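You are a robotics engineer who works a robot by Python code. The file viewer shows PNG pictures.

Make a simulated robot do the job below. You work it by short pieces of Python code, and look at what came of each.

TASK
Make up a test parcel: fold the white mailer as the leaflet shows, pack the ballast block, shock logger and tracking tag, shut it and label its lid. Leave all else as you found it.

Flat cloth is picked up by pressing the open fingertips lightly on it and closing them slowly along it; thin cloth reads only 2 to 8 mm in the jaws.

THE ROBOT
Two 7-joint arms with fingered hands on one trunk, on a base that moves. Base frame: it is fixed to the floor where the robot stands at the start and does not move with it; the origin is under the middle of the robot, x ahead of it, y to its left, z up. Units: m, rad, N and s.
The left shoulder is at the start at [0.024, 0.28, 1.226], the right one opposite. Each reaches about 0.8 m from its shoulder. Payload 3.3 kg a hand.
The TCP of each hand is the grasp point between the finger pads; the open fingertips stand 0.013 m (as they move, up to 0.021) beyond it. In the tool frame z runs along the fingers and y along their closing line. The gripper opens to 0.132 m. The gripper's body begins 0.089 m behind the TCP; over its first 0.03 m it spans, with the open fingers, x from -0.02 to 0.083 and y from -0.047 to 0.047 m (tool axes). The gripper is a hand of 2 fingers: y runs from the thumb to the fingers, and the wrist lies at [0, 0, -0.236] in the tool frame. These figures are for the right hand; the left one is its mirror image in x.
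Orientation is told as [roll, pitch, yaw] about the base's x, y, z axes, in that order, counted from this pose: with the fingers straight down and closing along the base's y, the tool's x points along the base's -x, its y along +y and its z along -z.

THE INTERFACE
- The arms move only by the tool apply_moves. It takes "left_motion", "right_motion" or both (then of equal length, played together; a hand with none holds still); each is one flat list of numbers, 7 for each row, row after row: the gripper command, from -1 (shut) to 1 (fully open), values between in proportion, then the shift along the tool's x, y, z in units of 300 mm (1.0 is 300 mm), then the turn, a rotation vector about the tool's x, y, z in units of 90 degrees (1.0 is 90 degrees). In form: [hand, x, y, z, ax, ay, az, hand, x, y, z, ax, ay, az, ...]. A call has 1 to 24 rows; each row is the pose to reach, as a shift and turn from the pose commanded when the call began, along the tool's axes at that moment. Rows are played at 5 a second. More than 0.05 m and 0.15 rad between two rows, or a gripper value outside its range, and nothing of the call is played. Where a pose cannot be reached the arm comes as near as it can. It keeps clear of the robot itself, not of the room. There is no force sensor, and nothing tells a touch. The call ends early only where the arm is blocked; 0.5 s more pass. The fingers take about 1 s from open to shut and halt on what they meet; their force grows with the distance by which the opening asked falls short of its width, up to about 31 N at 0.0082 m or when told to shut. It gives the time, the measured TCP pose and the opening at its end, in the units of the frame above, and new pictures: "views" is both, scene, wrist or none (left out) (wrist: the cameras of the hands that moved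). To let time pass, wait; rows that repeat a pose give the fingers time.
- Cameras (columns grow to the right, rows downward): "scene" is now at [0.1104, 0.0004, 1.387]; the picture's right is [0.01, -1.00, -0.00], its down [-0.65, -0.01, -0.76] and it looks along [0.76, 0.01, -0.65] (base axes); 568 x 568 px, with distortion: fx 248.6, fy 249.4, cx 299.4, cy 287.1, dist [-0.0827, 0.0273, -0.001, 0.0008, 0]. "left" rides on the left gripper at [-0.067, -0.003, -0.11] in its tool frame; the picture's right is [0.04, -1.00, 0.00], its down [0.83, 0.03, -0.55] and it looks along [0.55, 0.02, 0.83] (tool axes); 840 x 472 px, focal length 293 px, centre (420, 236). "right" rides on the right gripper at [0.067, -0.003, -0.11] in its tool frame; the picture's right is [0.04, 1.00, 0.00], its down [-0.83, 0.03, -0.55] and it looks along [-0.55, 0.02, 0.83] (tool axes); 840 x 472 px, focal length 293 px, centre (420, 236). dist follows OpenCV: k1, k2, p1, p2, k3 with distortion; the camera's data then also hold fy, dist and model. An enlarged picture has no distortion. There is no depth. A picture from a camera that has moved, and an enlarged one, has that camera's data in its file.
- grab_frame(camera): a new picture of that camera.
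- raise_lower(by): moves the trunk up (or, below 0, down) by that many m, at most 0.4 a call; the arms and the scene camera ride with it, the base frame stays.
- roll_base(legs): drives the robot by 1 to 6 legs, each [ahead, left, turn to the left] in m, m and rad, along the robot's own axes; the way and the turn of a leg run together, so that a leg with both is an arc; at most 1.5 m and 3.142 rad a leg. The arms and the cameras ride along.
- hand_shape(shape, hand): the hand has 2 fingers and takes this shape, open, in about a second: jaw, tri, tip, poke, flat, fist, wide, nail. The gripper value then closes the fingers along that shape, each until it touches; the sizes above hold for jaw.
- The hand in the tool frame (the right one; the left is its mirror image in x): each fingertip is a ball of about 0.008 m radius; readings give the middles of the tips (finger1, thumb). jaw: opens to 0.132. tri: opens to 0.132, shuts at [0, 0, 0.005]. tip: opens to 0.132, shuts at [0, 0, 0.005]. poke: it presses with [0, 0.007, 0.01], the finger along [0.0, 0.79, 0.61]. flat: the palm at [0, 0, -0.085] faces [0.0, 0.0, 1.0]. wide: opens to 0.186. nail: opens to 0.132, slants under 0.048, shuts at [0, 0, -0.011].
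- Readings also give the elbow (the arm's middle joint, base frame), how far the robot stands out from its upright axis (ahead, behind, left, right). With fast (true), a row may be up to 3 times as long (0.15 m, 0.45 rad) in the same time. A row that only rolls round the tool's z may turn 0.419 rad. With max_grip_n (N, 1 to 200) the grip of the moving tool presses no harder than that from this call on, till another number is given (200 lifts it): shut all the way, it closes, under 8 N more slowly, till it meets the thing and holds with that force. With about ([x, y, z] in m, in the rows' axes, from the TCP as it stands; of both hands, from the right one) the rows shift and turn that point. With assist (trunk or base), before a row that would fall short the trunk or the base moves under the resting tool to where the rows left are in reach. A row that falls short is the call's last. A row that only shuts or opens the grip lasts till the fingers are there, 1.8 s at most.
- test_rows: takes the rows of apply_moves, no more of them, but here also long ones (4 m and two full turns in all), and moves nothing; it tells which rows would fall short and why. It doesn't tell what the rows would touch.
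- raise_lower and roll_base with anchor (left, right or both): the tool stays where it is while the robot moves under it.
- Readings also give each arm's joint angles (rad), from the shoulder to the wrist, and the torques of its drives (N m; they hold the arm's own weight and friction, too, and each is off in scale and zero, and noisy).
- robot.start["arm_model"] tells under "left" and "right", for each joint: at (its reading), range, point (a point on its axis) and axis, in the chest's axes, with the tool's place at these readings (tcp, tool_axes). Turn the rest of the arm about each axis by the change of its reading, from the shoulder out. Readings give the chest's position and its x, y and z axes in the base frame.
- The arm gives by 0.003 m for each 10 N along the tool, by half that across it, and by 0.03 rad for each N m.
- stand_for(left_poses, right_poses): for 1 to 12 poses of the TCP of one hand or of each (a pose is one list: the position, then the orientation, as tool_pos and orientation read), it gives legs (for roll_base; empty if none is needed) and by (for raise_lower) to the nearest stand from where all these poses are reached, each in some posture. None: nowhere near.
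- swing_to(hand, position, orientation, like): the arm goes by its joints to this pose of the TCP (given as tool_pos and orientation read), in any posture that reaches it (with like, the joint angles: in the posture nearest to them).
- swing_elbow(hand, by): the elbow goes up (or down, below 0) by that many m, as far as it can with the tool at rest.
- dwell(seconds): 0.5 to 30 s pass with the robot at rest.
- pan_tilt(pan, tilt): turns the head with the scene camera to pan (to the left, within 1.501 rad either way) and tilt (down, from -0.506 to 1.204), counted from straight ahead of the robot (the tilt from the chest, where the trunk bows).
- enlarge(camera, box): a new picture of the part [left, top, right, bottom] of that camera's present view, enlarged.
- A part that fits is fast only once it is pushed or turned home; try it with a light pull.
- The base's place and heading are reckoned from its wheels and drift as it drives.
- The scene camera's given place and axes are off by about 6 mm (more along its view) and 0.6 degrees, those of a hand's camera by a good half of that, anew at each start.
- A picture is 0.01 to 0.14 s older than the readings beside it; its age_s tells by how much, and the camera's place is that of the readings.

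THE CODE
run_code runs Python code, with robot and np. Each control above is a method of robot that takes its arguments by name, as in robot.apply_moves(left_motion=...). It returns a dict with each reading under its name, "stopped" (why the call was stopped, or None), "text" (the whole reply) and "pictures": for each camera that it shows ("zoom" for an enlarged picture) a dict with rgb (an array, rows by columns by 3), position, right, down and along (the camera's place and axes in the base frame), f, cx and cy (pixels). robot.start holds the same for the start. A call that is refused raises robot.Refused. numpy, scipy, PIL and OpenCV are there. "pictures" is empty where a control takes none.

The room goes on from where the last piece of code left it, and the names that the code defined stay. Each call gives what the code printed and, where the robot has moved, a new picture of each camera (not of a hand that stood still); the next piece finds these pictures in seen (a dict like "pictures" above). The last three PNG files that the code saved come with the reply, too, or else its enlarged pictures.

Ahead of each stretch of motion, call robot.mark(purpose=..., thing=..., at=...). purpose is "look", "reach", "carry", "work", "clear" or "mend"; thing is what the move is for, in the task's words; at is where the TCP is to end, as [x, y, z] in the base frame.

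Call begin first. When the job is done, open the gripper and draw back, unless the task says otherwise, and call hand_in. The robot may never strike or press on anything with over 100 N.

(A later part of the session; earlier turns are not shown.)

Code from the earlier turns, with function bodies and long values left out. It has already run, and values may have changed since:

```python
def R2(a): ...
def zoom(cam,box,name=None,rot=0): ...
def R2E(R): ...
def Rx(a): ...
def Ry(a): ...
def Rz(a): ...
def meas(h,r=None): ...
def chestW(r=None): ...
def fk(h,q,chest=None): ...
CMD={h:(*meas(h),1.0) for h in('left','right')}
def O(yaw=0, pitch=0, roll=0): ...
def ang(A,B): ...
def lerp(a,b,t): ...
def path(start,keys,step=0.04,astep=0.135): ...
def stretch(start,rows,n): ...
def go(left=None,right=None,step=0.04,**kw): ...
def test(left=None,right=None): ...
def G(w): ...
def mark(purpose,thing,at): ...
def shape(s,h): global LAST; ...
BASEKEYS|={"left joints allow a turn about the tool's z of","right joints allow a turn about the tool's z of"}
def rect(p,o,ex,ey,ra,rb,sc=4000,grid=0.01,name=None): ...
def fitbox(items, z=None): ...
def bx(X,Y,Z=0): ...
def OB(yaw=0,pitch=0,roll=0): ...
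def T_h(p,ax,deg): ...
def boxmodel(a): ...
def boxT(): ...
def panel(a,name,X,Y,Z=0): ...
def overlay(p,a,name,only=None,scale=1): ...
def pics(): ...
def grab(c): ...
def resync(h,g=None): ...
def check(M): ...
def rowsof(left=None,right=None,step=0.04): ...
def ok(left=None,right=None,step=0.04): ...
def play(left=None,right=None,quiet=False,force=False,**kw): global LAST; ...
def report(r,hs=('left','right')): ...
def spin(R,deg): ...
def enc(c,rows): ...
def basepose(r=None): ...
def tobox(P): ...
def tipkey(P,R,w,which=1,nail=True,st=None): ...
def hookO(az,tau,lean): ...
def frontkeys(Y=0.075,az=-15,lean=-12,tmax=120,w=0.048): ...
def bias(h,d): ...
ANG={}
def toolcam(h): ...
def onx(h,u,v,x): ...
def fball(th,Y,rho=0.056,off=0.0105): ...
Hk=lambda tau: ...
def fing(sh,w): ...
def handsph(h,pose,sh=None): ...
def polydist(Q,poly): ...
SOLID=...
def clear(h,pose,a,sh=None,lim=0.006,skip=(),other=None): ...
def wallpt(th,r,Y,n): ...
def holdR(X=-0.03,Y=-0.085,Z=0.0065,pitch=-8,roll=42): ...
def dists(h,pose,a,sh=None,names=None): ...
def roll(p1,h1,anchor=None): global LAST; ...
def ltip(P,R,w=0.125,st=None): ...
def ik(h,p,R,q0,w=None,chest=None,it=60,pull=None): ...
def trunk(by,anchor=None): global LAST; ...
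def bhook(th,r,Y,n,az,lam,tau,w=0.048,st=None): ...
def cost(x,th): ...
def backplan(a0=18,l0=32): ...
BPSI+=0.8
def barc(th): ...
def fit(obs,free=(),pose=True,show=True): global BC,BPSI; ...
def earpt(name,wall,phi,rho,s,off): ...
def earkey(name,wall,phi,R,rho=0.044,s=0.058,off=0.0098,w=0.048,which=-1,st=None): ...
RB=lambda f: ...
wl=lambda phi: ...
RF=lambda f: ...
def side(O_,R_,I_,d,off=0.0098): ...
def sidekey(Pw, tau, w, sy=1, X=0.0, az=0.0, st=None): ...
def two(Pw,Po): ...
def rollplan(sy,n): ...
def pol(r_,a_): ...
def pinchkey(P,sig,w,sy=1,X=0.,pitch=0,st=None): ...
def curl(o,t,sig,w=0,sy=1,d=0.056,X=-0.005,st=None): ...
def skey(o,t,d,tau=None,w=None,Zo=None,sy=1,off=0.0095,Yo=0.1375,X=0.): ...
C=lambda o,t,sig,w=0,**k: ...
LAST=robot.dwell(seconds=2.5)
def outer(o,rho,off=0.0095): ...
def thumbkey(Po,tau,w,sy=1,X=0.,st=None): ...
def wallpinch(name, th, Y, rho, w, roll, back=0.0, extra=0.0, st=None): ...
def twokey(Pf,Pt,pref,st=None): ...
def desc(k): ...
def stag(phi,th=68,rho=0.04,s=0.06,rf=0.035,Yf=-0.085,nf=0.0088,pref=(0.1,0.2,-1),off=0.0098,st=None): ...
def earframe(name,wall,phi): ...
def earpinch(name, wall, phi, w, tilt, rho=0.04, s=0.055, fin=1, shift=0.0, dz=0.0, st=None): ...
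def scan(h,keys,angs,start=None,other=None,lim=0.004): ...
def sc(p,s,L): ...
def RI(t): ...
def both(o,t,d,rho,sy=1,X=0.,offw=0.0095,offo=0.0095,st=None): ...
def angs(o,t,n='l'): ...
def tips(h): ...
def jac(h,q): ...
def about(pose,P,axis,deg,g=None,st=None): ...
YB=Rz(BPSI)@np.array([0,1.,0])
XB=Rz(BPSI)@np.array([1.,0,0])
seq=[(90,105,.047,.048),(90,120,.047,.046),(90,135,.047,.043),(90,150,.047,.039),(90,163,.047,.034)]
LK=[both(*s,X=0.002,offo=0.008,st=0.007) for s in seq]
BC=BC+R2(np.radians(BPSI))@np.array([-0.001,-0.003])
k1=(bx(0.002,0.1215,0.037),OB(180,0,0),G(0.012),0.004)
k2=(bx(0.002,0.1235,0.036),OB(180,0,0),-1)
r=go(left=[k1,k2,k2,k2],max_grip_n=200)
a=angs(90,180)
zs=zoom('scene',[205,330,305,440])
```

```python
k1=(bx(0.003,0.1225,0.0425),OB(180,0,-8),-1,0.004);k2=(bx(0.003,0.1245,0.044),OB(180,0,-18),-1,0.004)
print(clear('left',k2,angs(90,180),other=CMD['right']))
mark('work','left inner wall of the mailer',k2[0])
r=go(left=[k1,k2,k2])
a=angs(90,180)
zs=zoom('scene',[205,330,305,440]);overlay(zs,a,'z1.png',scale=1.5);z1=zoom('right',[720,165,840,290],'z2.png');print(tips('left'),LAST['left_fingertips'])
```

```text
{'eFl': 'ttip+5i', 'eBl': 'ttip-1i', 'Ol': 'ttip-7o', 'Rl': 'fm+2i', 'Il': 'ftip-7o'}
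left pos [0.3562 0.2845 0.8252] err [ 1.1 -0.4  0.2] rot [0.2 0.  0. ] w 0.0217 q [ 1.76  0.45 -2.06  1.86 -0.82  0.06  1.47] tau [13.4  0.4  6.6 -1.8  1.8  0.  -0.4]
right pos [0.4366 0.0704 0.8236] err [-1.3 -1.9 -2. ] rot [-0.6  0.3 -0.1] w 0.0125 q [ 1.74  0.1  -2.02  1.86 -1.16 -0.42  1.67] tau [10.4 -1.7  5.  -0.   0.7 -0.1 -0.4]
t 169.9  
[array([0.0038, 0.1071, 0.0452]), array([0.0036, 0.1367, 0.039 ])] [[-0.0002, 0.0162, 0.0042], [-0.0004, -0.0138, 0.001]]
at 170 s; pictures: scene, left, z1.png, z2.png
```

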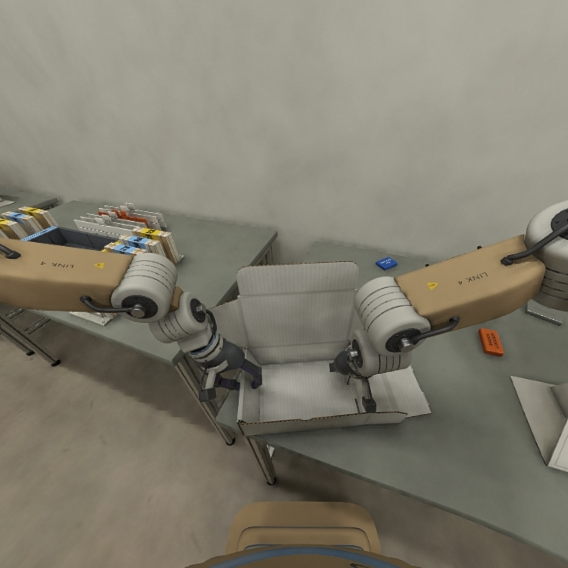

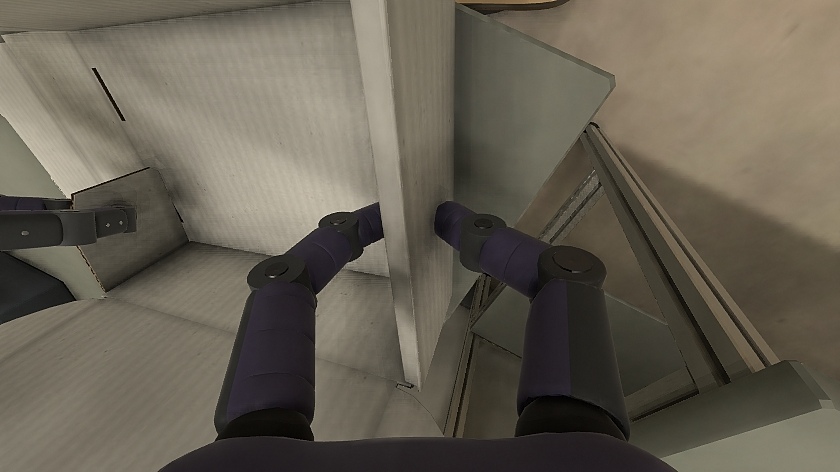

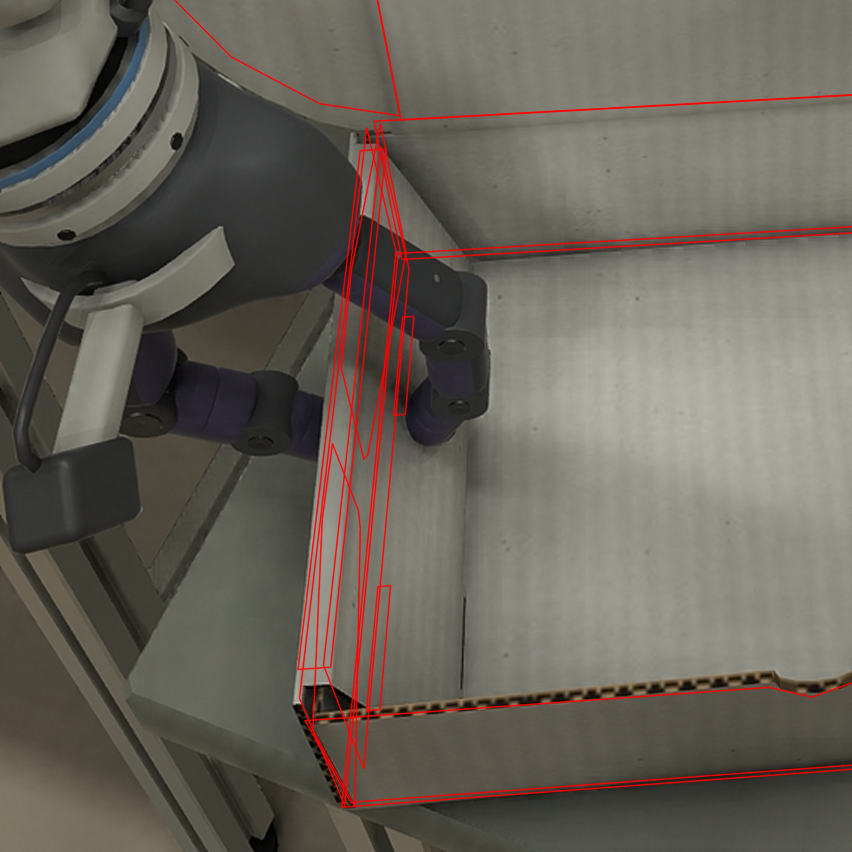

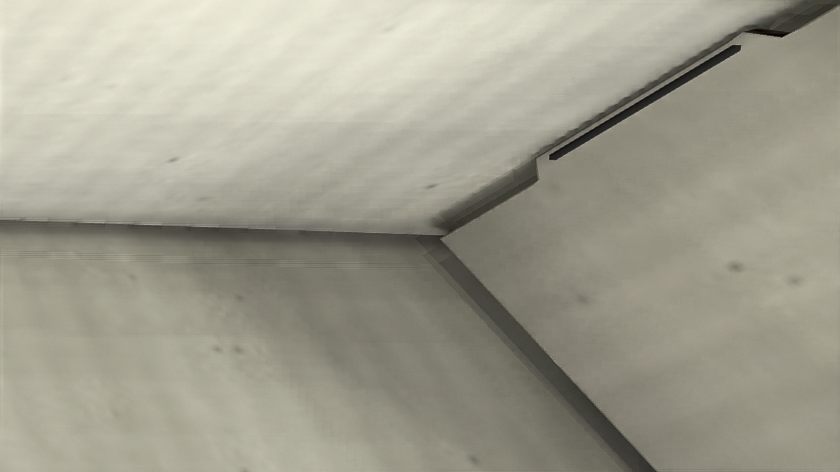

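```python
k1=both(90,152,.04,.036,X=0.003,offo=0.011,st=0.01);k2=both(90,152,.063,.014,X=0.003,offo=0.011,st=0.012)
k3=(bx(0.003,0.1165,0.0175),OB(180,0,2),G(0.02),0.005);k4=(bx(0.003,0.1205,0.019),OB(180,0,-3),-1,0.004);k5=(bx(0.003,0.1235,0.0215),OB(180,0,-12),-1,0.003)
scan('left',[k1,k2,k3,k4,k5],[dict(angs(90,t),_end=1) for t in(152,152,165,172,180)])
mark('mend','left inner wall of the mailer',k5[0])
r=go(left=[k1,k2,k3,k4,k4,k5,k5])
a=angs(90,180)
zs=zoom('scene',[205,330,305,440]);overlay(zs,a,'z1.png',scale=1.5);z1=zoom('right',[720,165,840,290],'z2.png');print(tips('left'),LAST['left_fingertips'],{k:v for k,v in r.items() if k not in BASEKEYS})
```

```text
0 2 box [0.003 0.116 0.043] z [ 0.   -0.15 -0.99] yaw 180 w 0.03 [{'eBl': 'ttip+1o', 'Ol': 'ttip+1o', 'Il': 'ftip-0o'}]
1 2 box [0.003 0.111 0.022] z [-0.   -0.15 -0.99] yaw 180 w 0.041 [{'eBl': 'ttip+1o', 'Ol': 'ttip+1o', 'Il': 'ftip+0o'}]
2 2 box [0.003 0.117 0.017] z [ 0.    0.03 -1.  ] yaw 180 w 0.02 [{'eFl': 'ttip+4o', 'eBl': 'ttip-2o', 'Ol': 'ttip-3o', 'Il': 'ftip-6o'}]
3 2 box [0.003 0.121 0.019] z [-0.   -0.05 -1.  ] yaw 180 w 0.0 [{'eFl': 'ttip+3i', 'eBl': 'ttip-3i', 'Ol': 'ttip-8i', 'Il': 'ftip-8i'}]
4 2 box [0.003 0.123 0.021] z [ 0.   -0.21 -0.98] yaw 180 w 0.0 [{'eFl': 'ttip+3i', 'eBl': 'ttip-3i', 'Ol': 'ttip-8o', 'Il': 'ftip-6o'}]
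left pos [0.355  0.2837 0.8015] err [-0.3 -0.3 -1. ] rot [-0.2  0.1 -0.1] w 0.0165 q [ 1.75  0.34 -2.09  1.79 -0.87  0.05  1.51] tau [13.3  0.4  6.3 -2.4  1.5  0.  -0.4]
right pos [0.4364 0.0703 0.8236] err [-1.5 -2.  -2. ] rot [-0.6  0.3 -0.1] w 0.0123 q [ 1.74  0.1  -2.02  1.87 -1.17 -0.42  1.68] tau [10.4 -1.4  5.1  0.2  0.9 -0.1 -0.4]
t 172.7  
[array([0.0025, 0.1158, 0.0186]), array([0.003 , 0.1346, 0.0173])] [[-0.0001, 0.0069, 0.0034], [0.0004, -0.0117, 0.0007]] {}
at 173 s; pictures: scene, left, z1.png, z2.png
```

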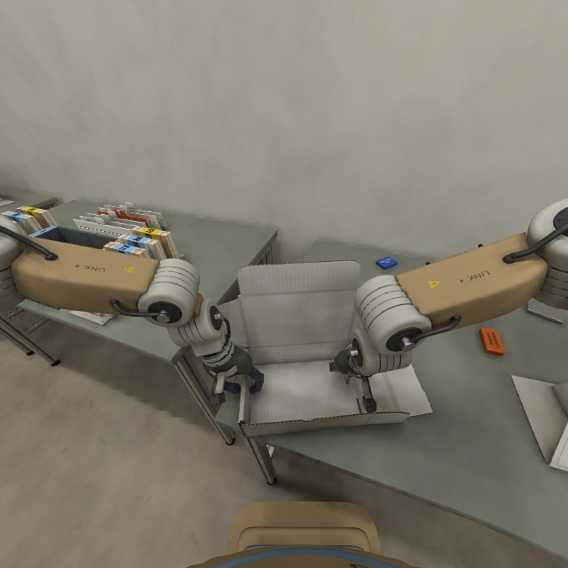

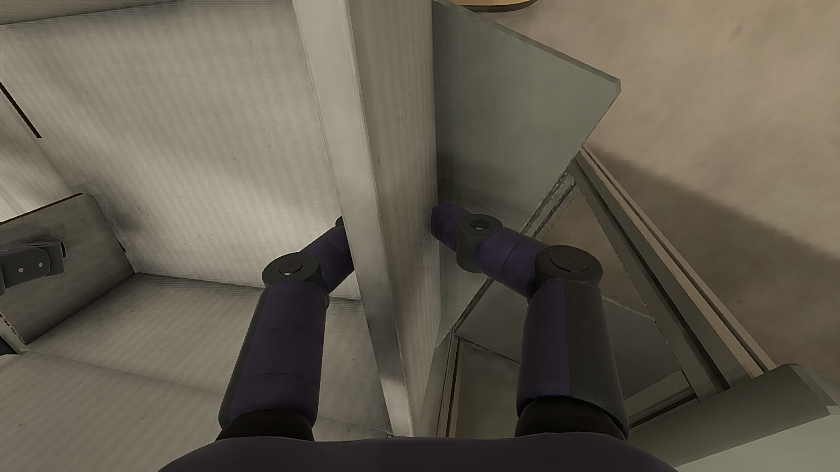

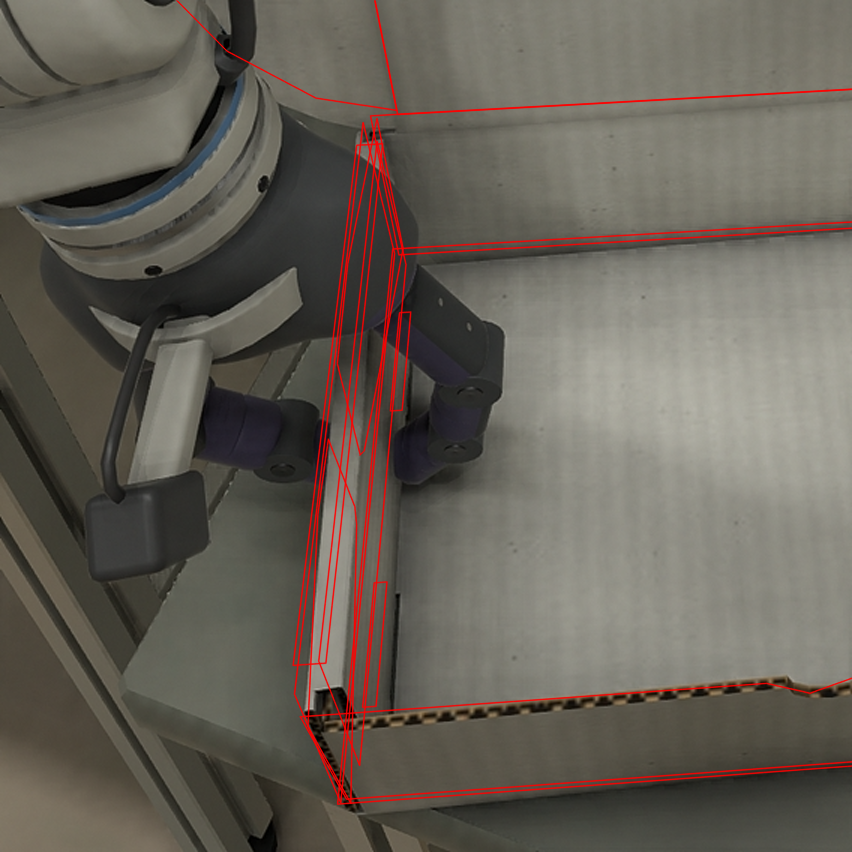

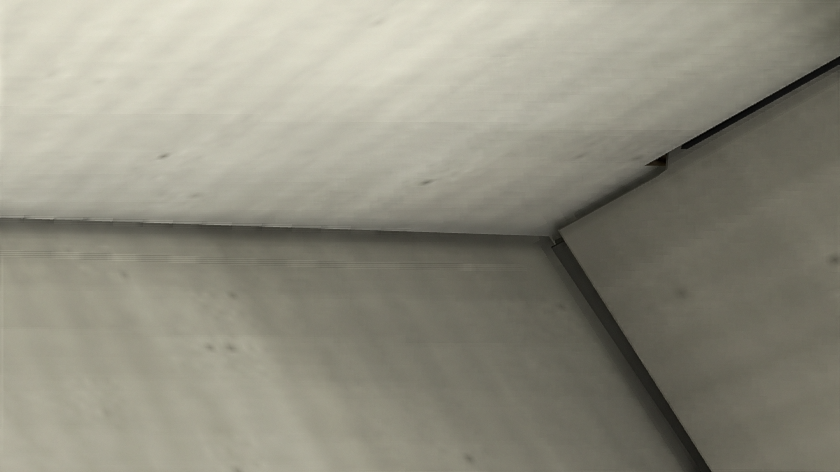

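```python
print(r['text'][:400])
k1=(bx(0.002,0.123,0.016),OB(180,0,0),-1,0.003);k2=(bx(0.002,0.1225,0.0125),OB(180,0,8),-1,0.003)
print(clear('left',k2,angs(90,180),other=CMD['right']))
mark('work','left inner wall of the mailer',k2[0])
r=go(left=[k1,k2,k2]);print(r['text'][:300])
z1=zoom('right',[760,175,840,255],'z2.png');z2=zoom('scene',[225,375,275,425],'z1.png');print(tips('left'))
```

```text
time: 172.7
left_tool_pos: [1.5202, 0.7128, 0.8015]
left_orientation: [0.213, -0.002, 2.279]
left_width: 0.0165
left_shape: jaw
left_fingertips: [[-0.0001, 0.0069, 0.0034], [0.0004, -0.0117, 0.0007]]
left_joint angles: [1.751, 0.339, -2.094, 1.791, -0.866, 0.049, 1.508]
left_joint torques: [13.34, 0.4, 6.34, -2.36, 1.51, 0.0, -0.36]
left_elbow: [1.6681, 0.9076, 1.198]
right_tool_pos: [1.3653, 0.54
{'base': 'ftip-1i', 'eFl': 'ttip+2i', 'eBl': 'ttip-2i', 'Ol': 'ttip-7o', 'Il': 'ftip-6o', 'table': 'ftip+2'}
left pos [0.3577 0.2825 0.7965] err [ 3.2 -0.2  3. ] rot [-0.6 -0.2 -0.1] w 0.0178 q [ 1.77 -0.03 -2.14  1.53 -1.14  0.19  1.62] tau [10.3  0.   3.2 -1.9  0.7 -0.1 -0.3]
right pos [0.4364 0.0719 0.824 ] err [-1.6 -0.4 -1.6] rot [-0.5  0.3 -0.1] w 0.0123 q [ 1.74  0.1  -2.02  1.86 -1.17 -0.42  1.68] tau [10.3 -0.7  5.1  0.3  0.8 -0.1 -0.4]
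t 173.9  
time: 173.9
left_tool_pos: [1.5204, 0.7098, 0.7965]
left_orientation: [-0.129, 0.001, 2.278]
left_width: 0.0178
left_shape: jaw
left_fingertips: [[-0.0002, 0.0052, 0.0015], [-0.0002, -0.0138, 0.0013]]
left_joint angles: [1.766, -0.031, -2.136, 1.529, -1.136, 0.19, 1.618]
left_joint torques: [10.34, 
[array([0.0048, 0.1165, 0.0133]), array([0.0049, 0.1353, 0.016 ])]
at 174 s; pictures: scene, left, z2.png, z1.png
```

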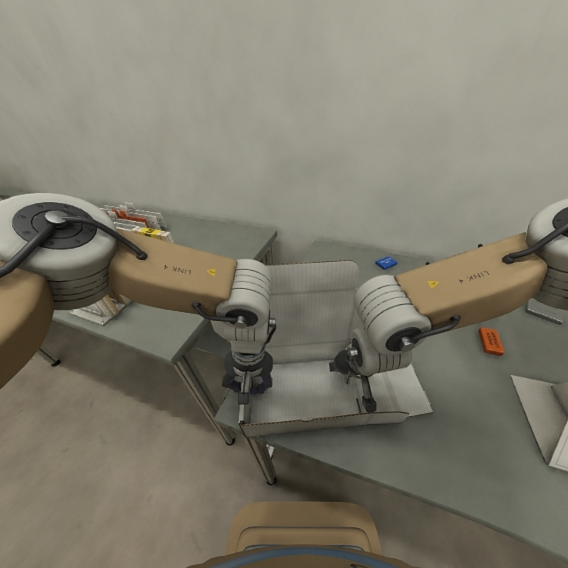

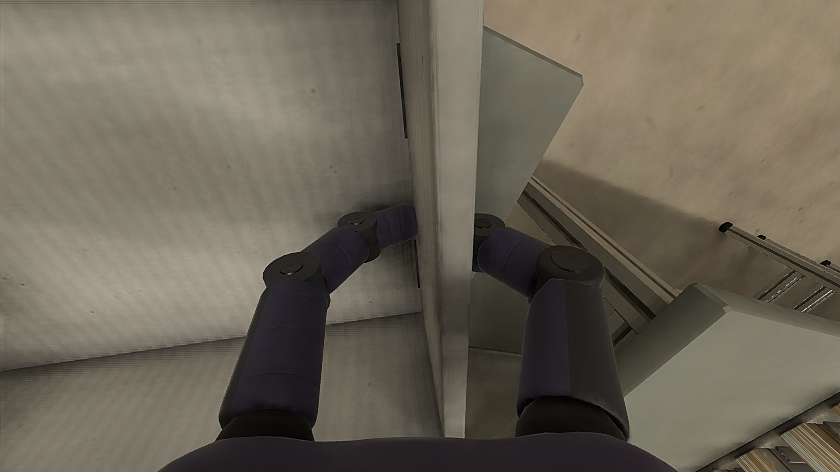

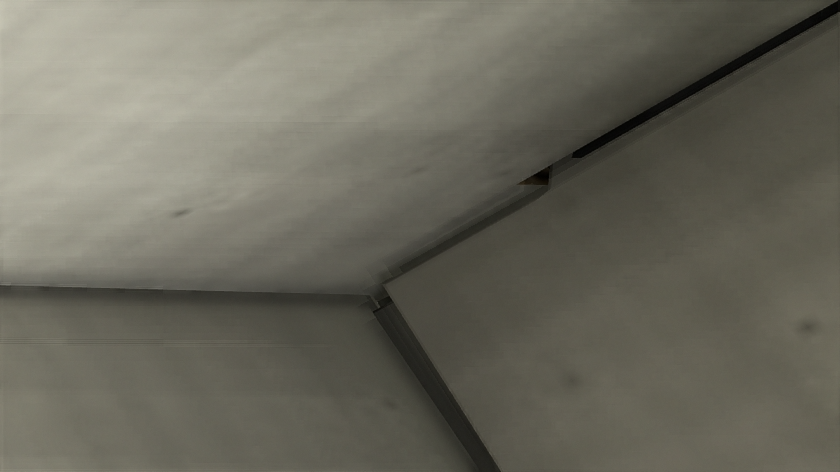

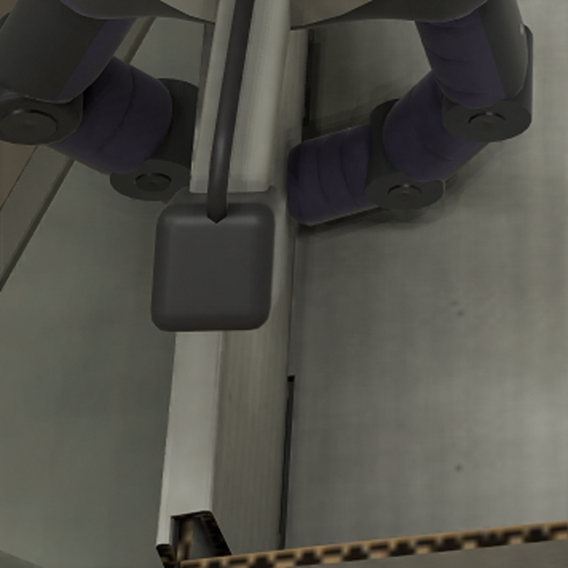

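```python
k1=(bx(0.004,0.1255,0.028),OB(180,0,0),G(0.036),0.008);k2=(bx(0.002,0.1255,0.075),OB(180,0,0),G(0.036),0.025);k3=(bx(0.0,0.125,0.098),OB(180,0,0),G(0.02),0.025)
kr=about(CMD['right'],bx(0.0845,0,-0.0015),YB,-3.0)
mark('reach','ridge of the left side wall',k3[0])
go(left=[k1,k2,k3],right=[kr])
ANG.update(Ol=90,Rl=95,Il=85,B=89.5,F=88,eBl=90,eFl=90,eBr=100)
z1=zoom('right',[760,175,840,255],'z1.png');pl=grab('left');overlay(pl,ANG,'z2.png',scale=1.5);zs=zoom('scene',[205,290,435,450]);overlay(zs,ANG,'z3.png',scale=2);pr=grab('right')
```

```text
left pos [0.3533 0.2832 0.8786] err [ 1.3 -1.5 -0.4] rot [-0.2 -0.2 -0.1] w 0.0228 q [ 1.94  0.17 -2.    1.76 -1.14  0.25  1.65] tau [12.2  0.9  4.1 -3.   0.   0.1 -0.4]
right pos [0.4323 0.0727 0.8227] err [-3.4  0.9 -0.1] rot [-0.4  0.2 -0.2] w 0.0123 q [ 1.72  0.08 -2.04  1.91 -1.18 -0.51  1.74] tau [10.3 -0.4  4.3  0.3  0.2 -0.  -0.4]
t 175.4
at 175 s; pictures: scene, right, left, z1.png, z2.png, z3.png
```

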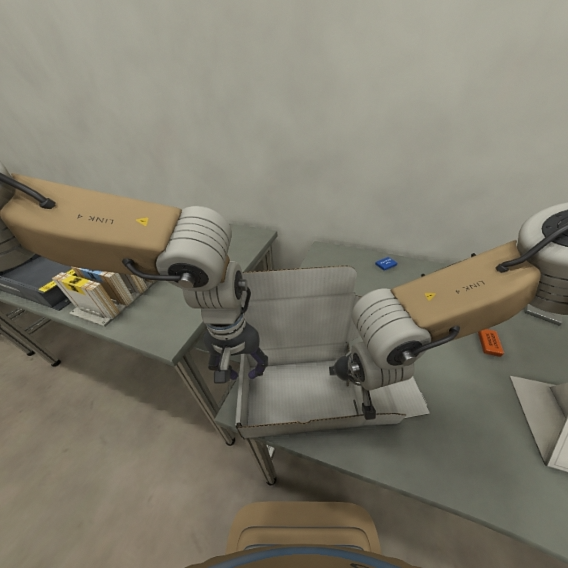

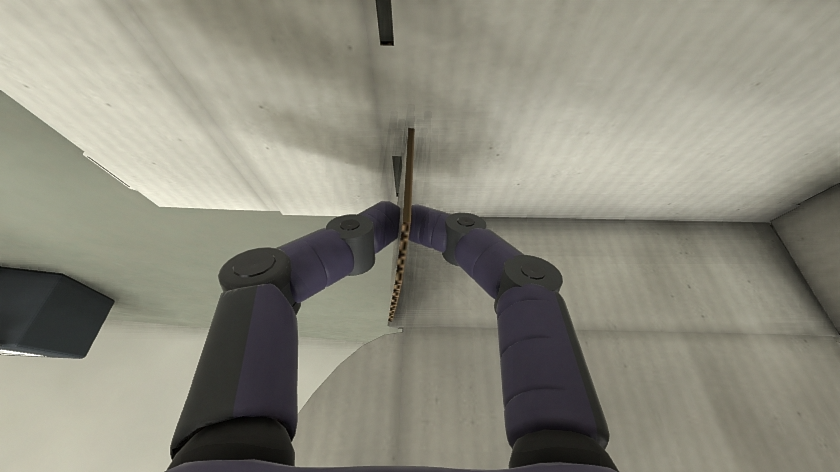

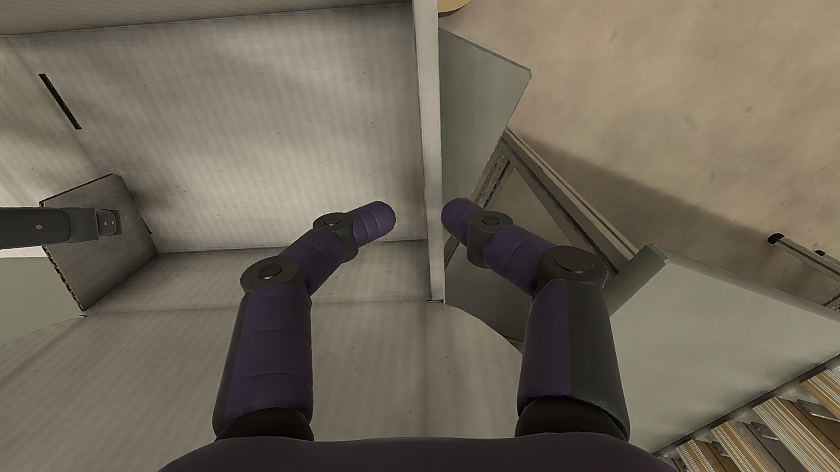

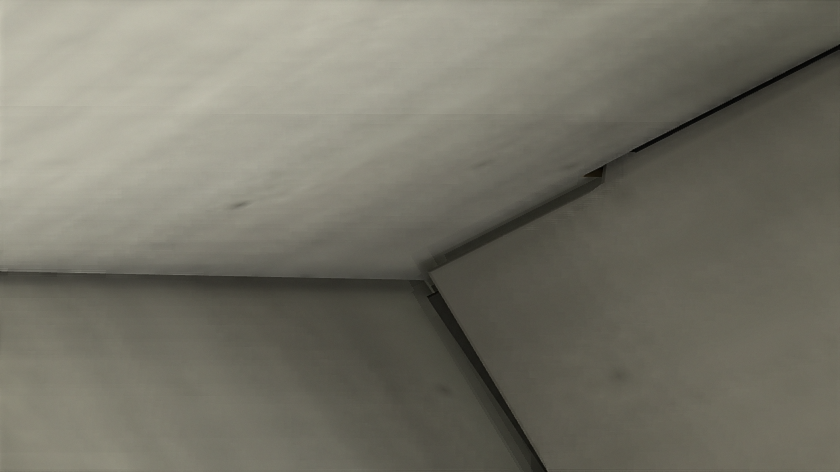

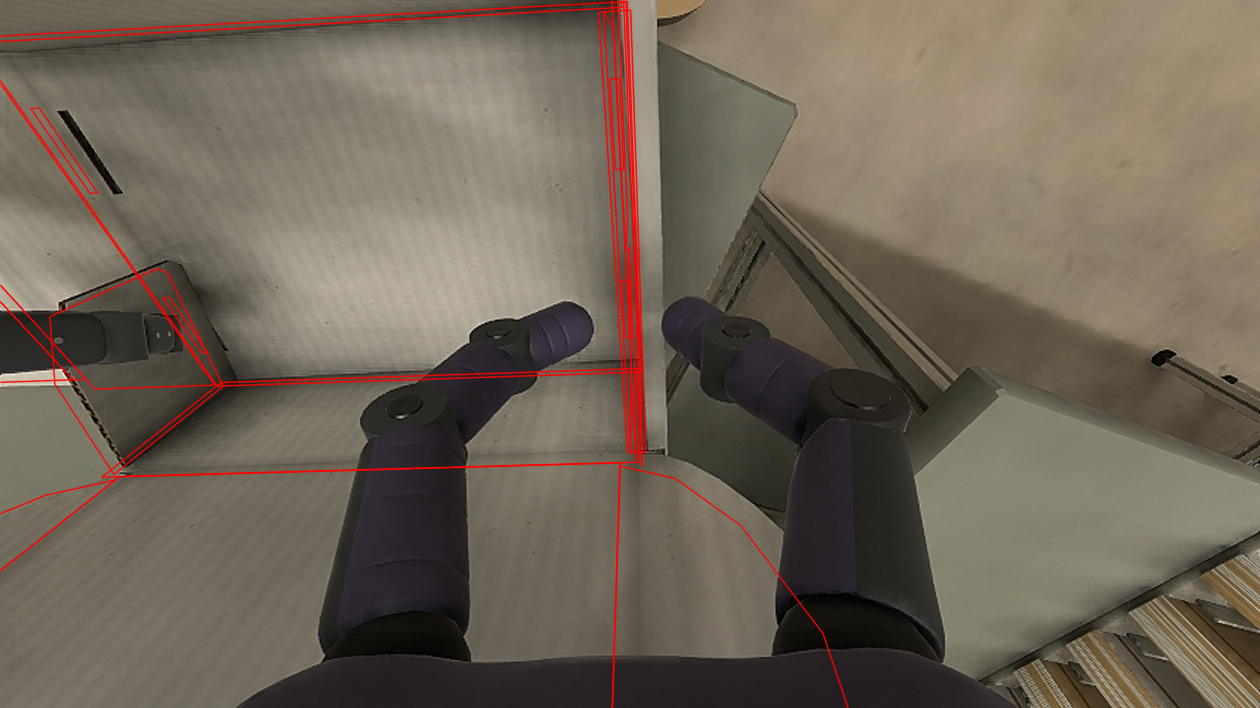

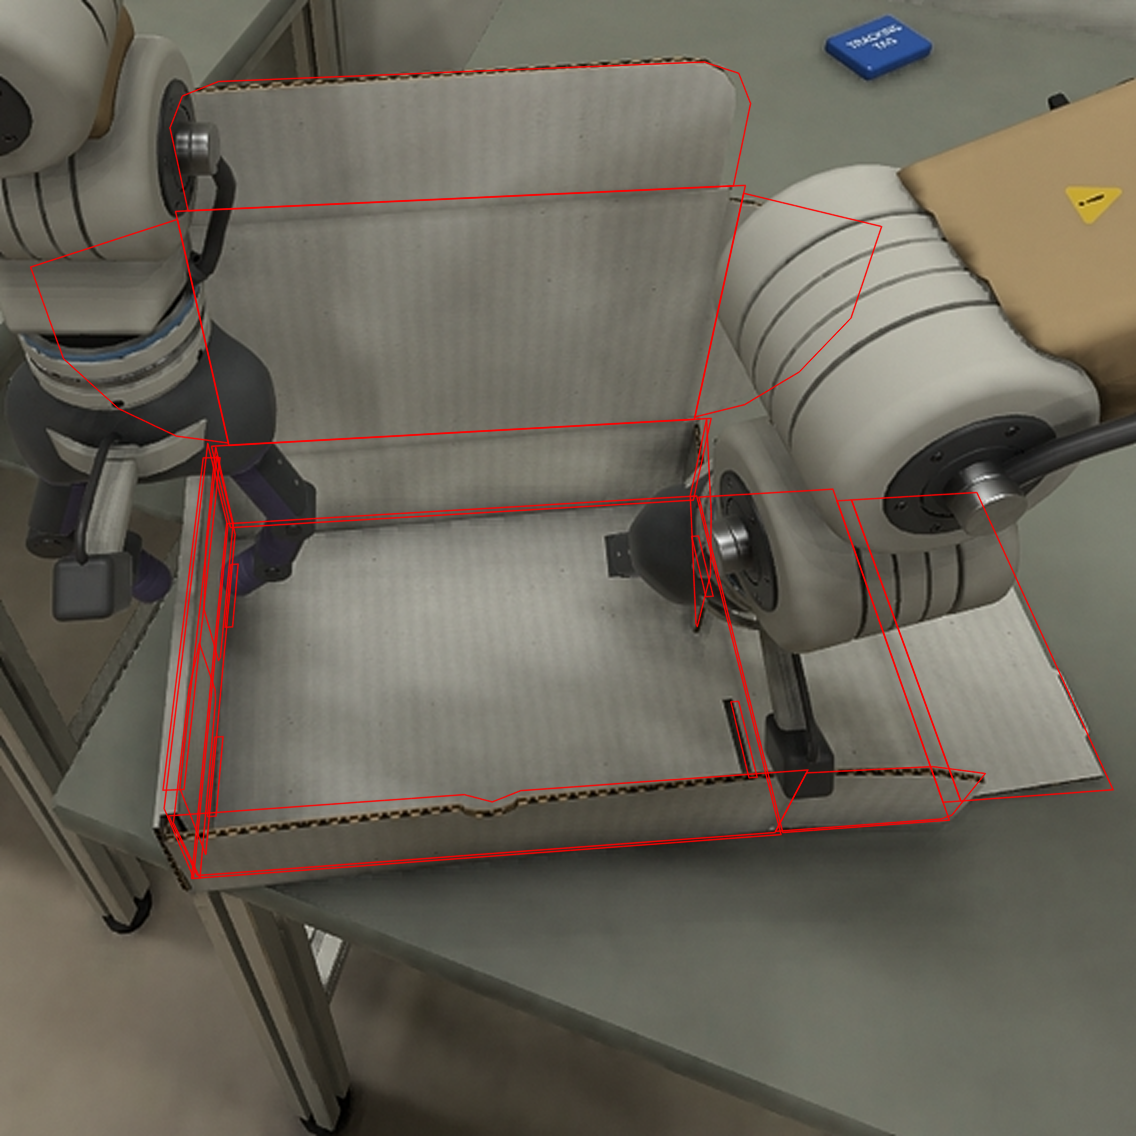

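```python
obs=sc(zs,2,[(1103,775,'Ir',-.0764,-.279),(727,699,'base',-.0265,-.1203),(188,889,'base',-.0845,.129,-.003),(157,829,'Ol',-.0837,.2015,-.0015),(982,779,'eFr',-.138,-.2017),(480,814,'F',-.149,0,-.0015)])
obs+=sc(pl,1.5,[(61,111,'base',-.0604,-.1203),(118,192,'base',-.0265,-.1203),(662,453,'Ol',.0837,.2015,-.0015),(235,379,'base',.083,-.123)])
obs+=[(pr,160,207,'Ir',.0764,-.279),(pr,387,45,'base',-.0265,-.1203),(pr,411,128,'eBr',.088,-.2017,-.0015),(pr,772,222,'base',.083,.119)]
fit(obs,free=('F','eBr','Ol'))
overlay(pl,ANG,'z2.png',scale=1.5)
print(tobox(meas('left')[0]),tips('right'))
```

```text
BC [0.3779 0.1684] yaw 15.63 {'F': 84.9, 'eBr': 98.0, 'Ol': 90.6} res [1.1 0.  2.7 2.2 2.1 3.7 1.2 1.1 0.3 2.1 0.2 1.3 0.4 1. ] 
cam [[-0.3 -0.9  2.3  4.   4.5  1.9]
 [-1.  -0.3  3.  -3.2  1.7  2.3]
 [ 1.3  1.3 -2.1  1.8  0.1 -6. ]]
[0.0071 0.1172 0.0976] [array([ 0.0273, -0.1047,  0.0422]), array([ 0.0267, -0.1178,  0.0407])]
at 175 s; pictures: z2.png
```

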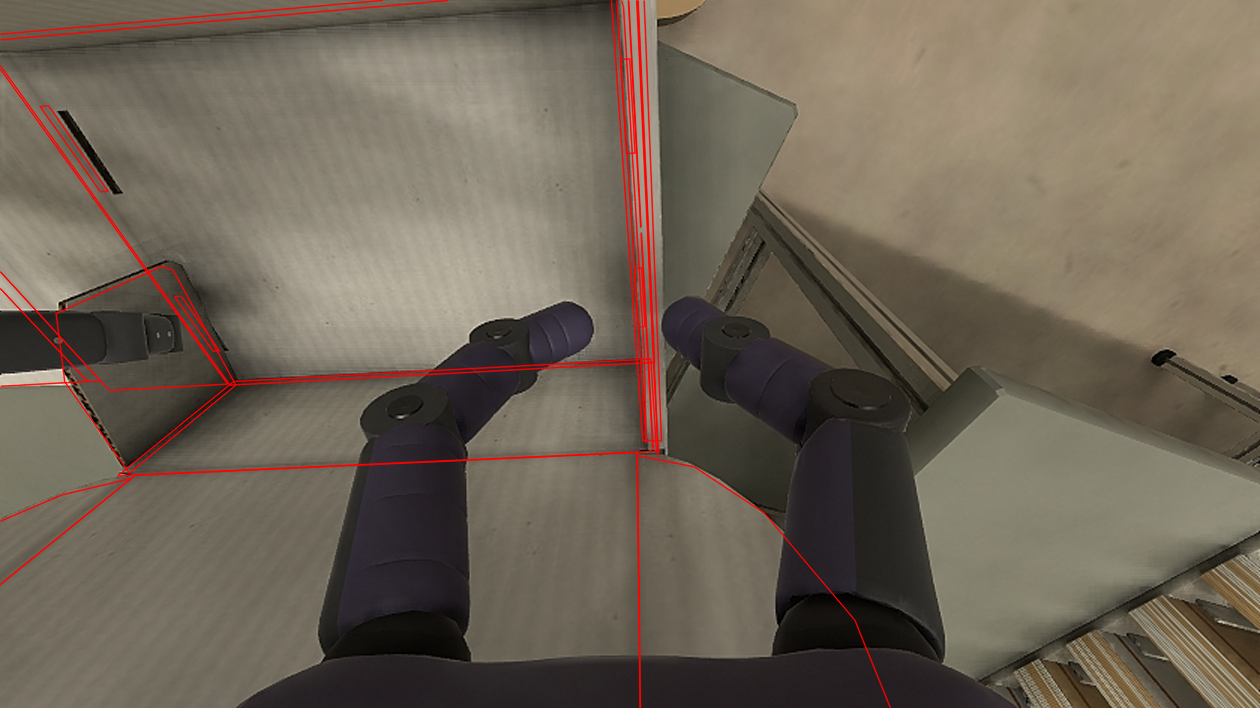

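```python
kl0=(bx(0.005,0.124,0.093),OB(180,0,0),-1,0.004);kl1=(bx(0.005,0.124,0.078),OB(180,0,0),-1,0.005)
c=CMD['right'];H=bx(0.0845,-0.1245,0)
def swing(c,H,dp,dr,g,dz=0,st=None):
    k=(H+Rz(dp)@(c[0]-H)+[0,0,dz],Rz(dr)@c[1],g);return k if st is None else k+(st,)
A=[swing(c,H,-17,-12,-1,0.001,0.012),swing(c,H,-35,-24,-1,0.001,0.012)]
A+=[A[-1],swing(c,H,-22,-16,G(0.03),0.012,0.02),swing(c,H,-14,-8,G(0.03),0.05,0.03)]
def earpoke(name,wall,phi,yaw,rho=0.046,s=0.055,off=0.0098,out=14,fr=8,g=-1,st=None):
    u,e,n=earframe(name,wall,phi);P,a=earpt(name,wall,phi,rho,s,off)
    z=-u+n*np.tan(np.radians(out))-e*np.tan(np.radians(fr));z/=np.linalg.norm(z)
    y=Rz(BPSI+yaw)@np.array([0,1.,0]);y=y-(y@z)*z;y/=np.linalg.norm(y);R=np.c_[np.cross(y,z),y,z]
    k=(P-0.005*z,R,g);return (k if st is None else k+(st,)),a
ANG.update(eBr=75,B=88)
Bq=[earpoke('eFr',86,p,y,off=o,out=ou,fr=fr,st=0.025) for p,y,o,ou,fr in((-5,0,.016,14,8),(15,10,.0098,14,8),(40,24,.0098,14,5),(65,38,.0098,14,0),(90,52,.0098,14,-5),(112,64,.0098,14,-10),(133,74,.0098,14,-12))]
over=(Bq[0][0][0]+[0,0,0.048]+XB*0.006,Bq[0][0][1],-1)
keys=A+[over]+[b[0] for b in Bq]
scan('right',keys,[dict(ANG,eBr=115,_end=1),dict(ANG,eBr=130,_end=1),dict(ANG,eBr=130,_end=1),dict(ANG,eBr=100,_end=1),dict(ANG,_end=1),dict(ANG),dict(ANG)]+[dict(b[1],_end=1) for b in Bq[1:]],other=kl1)
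print(ok(right=keys))
```

```text
0 2 box [ 0.037 -0.093  0.043] z [ 0.46 -0.11 -0.88] yaw -14 w 0.0 [{'eBr': 'ttip-8i'}]
1 2 box [ 0.049 -0.08   0.043] z [ 0.42 -0.2  -0.88] yaw -26 w 0.0 [{'eBr': 'ttip-8o'}]
2 1 box [ 0.049 -0.08   0.043] z [ 0.42 -0.2  -0.88] yaw -26 w 0.0 [{'eBr': 'ttip-8o'}]
3 2 box [ 0.039 -0.089  0.054] z [ 0.45 -0.14 -0.88] yaw -18 w 0.03 [{'eBr': 'td-8o'}]
4 2 box [ 0.035 -0.096  0.092] z [ 0.46 -0.08 -0.88] yaw -10 w 0.03 [{}]
5 5 box [-0.104 -0.179  0.096] z [ 0.32  0.11 -0.94] yaw 2 w 0.0 []
6 2 box [-0.11  -0.178  0.048] z [ 0.32  0.11 -0.94] yaw 2 w 0.0 []
7 2 box [-0.084 -0.181  0.049] z [ 0.26  0.19 -0.95] yaw 12 w 0.0 [{'eFr': 'ftip-0o'}]
8 2 box [-0.061 -0.174  0.051] z [ 0.2   0.22 -0.96] yaw 26 w 0.0 [{'eFr': 'ftip-2o'}]
9 2 box [-0.043 -0.158  0.052] z [ 0.17  0.22 -0.96] yaw 39 w 0.0 [{'eFr': 'fm-5o'}]
10 2 box [-0.034 -0.136  0.053] z [ 0.15  0.24 -0.96] yaw 52 w 0.0 [{'eFr': 'fm-8o'}]
11 2 box [-0.034 -0.114  0.053] z [ 0.13  0.28 -0.95] yaw 64 w 0.0 [{'eFr': 'fm-9i'}]
12 2 box [-0.041 -0.096  0.052] z [ 0.05  0.31 -0.95] yaw 75 w 0.0 [{'eFr': 'fd-8i'}]
TEST 28 rows: ['right hand would fall short: row 12, 13 (row 12: joint 4 at its end (1 is at the shoulder); short by 0.02 m and 0.035 rad; another posture of the arm reaches the last pose; with assist the robot looks for a place from which the rows are in reach)']
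False
at 175 s; pictures: scene
```

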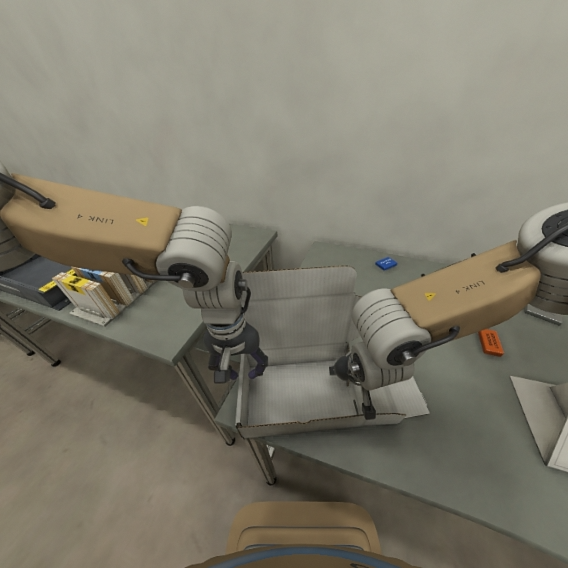

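```python
SOLID['stand']=([(0.30,-0.314),(0.52,-0.338),(0.47,-0.76),(0.25,-0.73)],0.778,0.80)
def standclear(h,pose):
    # distance of the hand's spheres to the leaflet stand's left end (a triangle), taken as a solid prism going right
    N,P,r=handsph(h,pose);e=np.array([0.994,-0.11]);Q=np.c_[(P[:,:2]-[0.308,-0.316])@e,P[:,2]];lat=(P[:,:2]-[0.308,-0.316])@np.array([0.11,0.994])
    d=np.hypot(polydist(Q,[(0,0.778),(0.2,0.778),(0.165,1.04)]),np.maximum(lat,0))-r;return N[d.argmin()],round(d.min(),3)
Bq=[earpoke('eFr',86,p,y,off=o,out=ou,fr=fr,st=0.03) for p,y,o,ou,fr in((-5,5,.017,0,6),(15,20,.0098,3,6),(40,42,.0098,6,5),(65,64,.0098,8,2),(90,86,.0098,10,-2),(112,106,.0098,10,-6),(133,124,.0098,10,-8))]
over=(Bq[0][0][0]+[0,0,0.044]+XB*0.004,Rz(BPSI)@O(0,2,2),-1)
keys=A+[over]+[b[0] for b in Bq]
scan('right',keys[4:],[dict(ANG,_end=1),dict(ANG),dict(ANG)]+[dict(b[1],_end=1) for b in Bq[1:]],other=kl1,start=keys[3][:3])
print(ok(right=keys),ok(left=[kl0,kl1]))
```

```text
0 2 box [ 0.035 -0.096  0.092] z [ 0.46 -0.08 -0.88] yaw -10 w 0.03 [{}]
1 5 box [-0.106 -0.178  0.092] z [-0.03  0.03 -1.  ] yaw 0 w 0.0 []
2 2 box [-0.11  -0.178  0.048] z [ 0.08  0.1  -0.99] yaw 5 w 0.0 []
3 2 box [-0.083 -0.181  0.05 ] z [ 0.09  0.11 -0.99] yaw 21 w 0.0 [{'eFr': 'td-1o'}]
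4 3 box [-0.06  -0.174  0.051] z [ 0.09  0.13 -0.99] yaw 42 w 0.0 [{'eFr': 'ttip-0o'}]
5 3 box [-0.043 -0.157  0.053] z [ 0.1   0.14 -0.99] yaw 64 w 0.0 [{'eFr': 'ftip-0o'}]
6 3 box [-0.033 -0.135  0.053] z [ 0.1   0.17 -0.98] yaw 85 w 0.0 [{'eFr': 'ftip-0o'}]
7 3 box [-0.034 -0.114  0.053] z [ 0.1   0.2  -0.98] yaw 105 w 0.0 [{'eFr': 'ftip-1o'}]
8 3 box [-0.041 -0.095  0.053] z [ 0.05  0.22 -0.97] yaw 123 w 0.0 [{'eFr': 'fm-1o'}]
True True
at 175 s; pictures: scene
```

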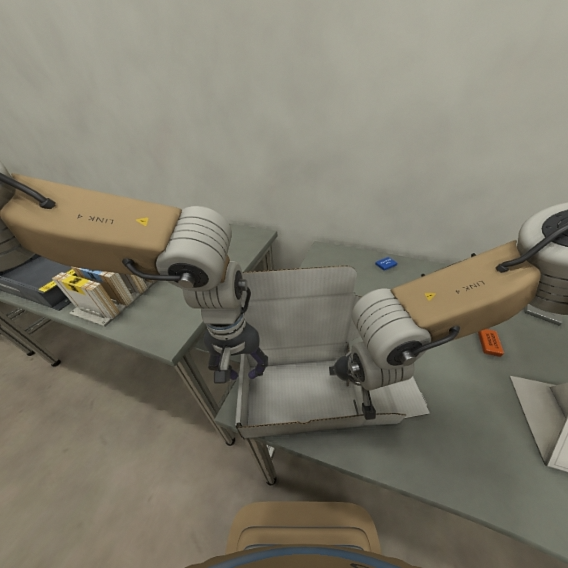

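```python
kl1=(bx(0.005,0.124,0.0765),OB(180,0,0),-1,0.005)
mark('work','ridge of the left side wall',kl1[0])
r=go(left=[kl0,kl0,kl1]);print(tips('left'))
z1=zoom('right',[760,175,840,255],'z1.png');z2=zoom('left',[340,150,500,290],'z2.png')
```

```text
left pos [0.3511 0.2889 0.8657] err [ 1.7 -0.2  8.2] rot [-0.  -0.2 -0.2] w 0.0001 q [ 1.91  0.18 -2.02  1.76 -1.13  0.22  1.66] tau [ 6.  -0.3  0.9 -2.6  1.  -0.5 -0.4]
right pos [0.4321 0.0723 0.823 ] err [-3.5  0.6  0.2] rot [-0.4  0.2 -0.2] w 0.0114 q [ 1.72  0.08 -2.04  1.9  -1.18 -0.51  1.74] tau [ 9.4 -0.4  4.3  0.1  0.5  0.2 -0.4]
t 177.1  
[array([0.0069, 0.1176, 0.0792]), array([0.0069, 0.1283, 0.0801])]
at 177 s; pictures: scene, left, z1.png, z2.png
```

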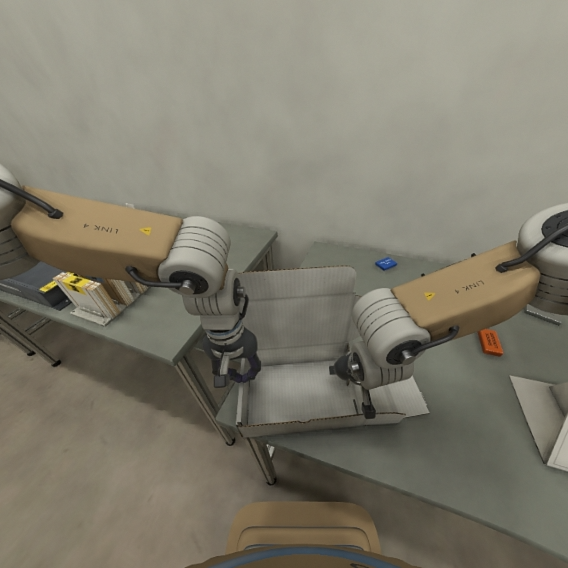

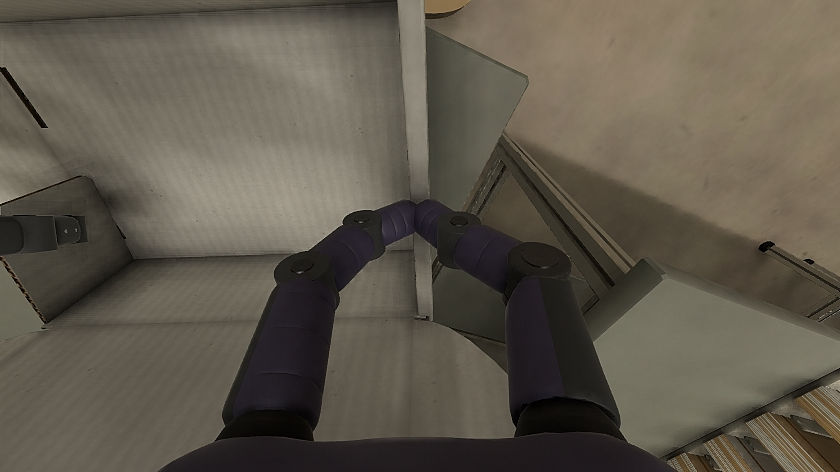

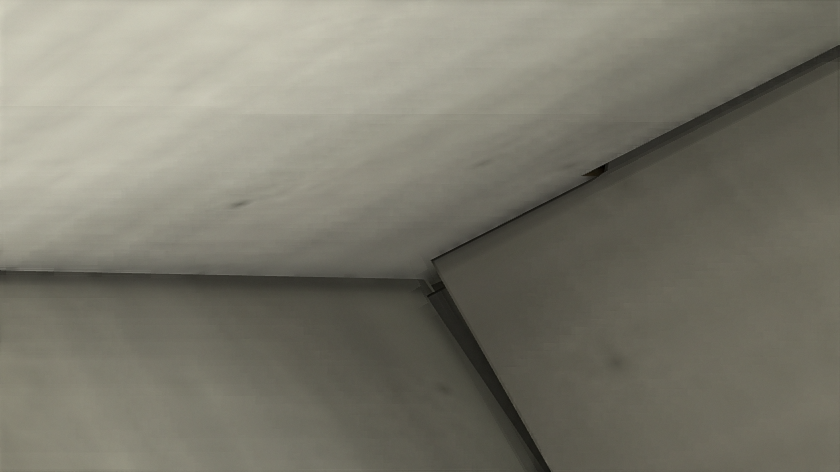

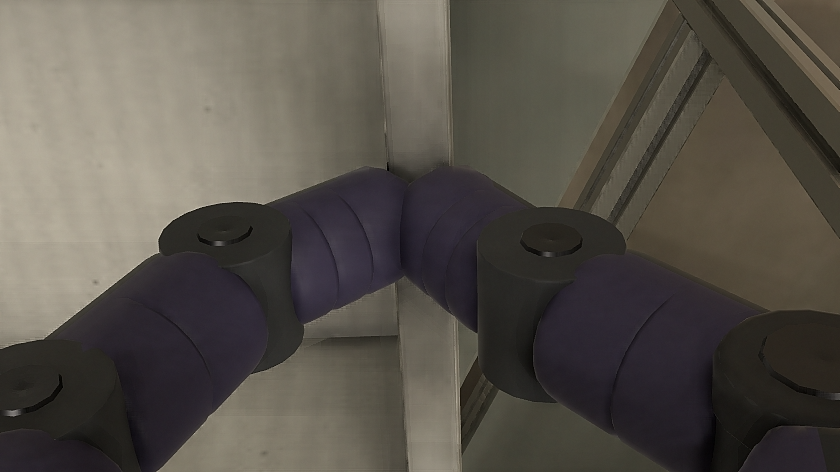

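```python
mark('work','back right ear of the mailer',A[1][0])
go(right=A[:3],quiet=True)
mark('reach','front right ear of the mailer',Bq[0][0][0])
go(right=A[3:]+[over])
zs=zoom('scene',[205,290,435,450]);overlay(zs,ANG,'z1.png',scale=2);pr=grab('right');overlay(pr,ANG,'z2.png',scale=1.5)
```

```text
left pos [0.3522 0.2884 0.866 ] err [ 2.8 -0.8  8.5] rot [-0.  -0.2 -0.1] w 0.0001 q [ 1.92  0.18 -2.03  1.76 -1.12  0.23  1.67] tau [ 6.2 -0.1  1.1 -1.3  0.9 -0.1 -0.5]
right pos [ 0.3215 -0.034   0.8746] err [-2.6 -2.1  1.8] rot [-0.2  0.1  0.1] w 0.0 q [ 1.97  0.43 -2.01  2.23 -1.11  0.13  1.65] tau [ 9.8 -1.1  4.  -0.6  0.2 -0.1 -0.4]
t 181.5
at 182 s; pictures: scene, right, z1.png, z2.png
```

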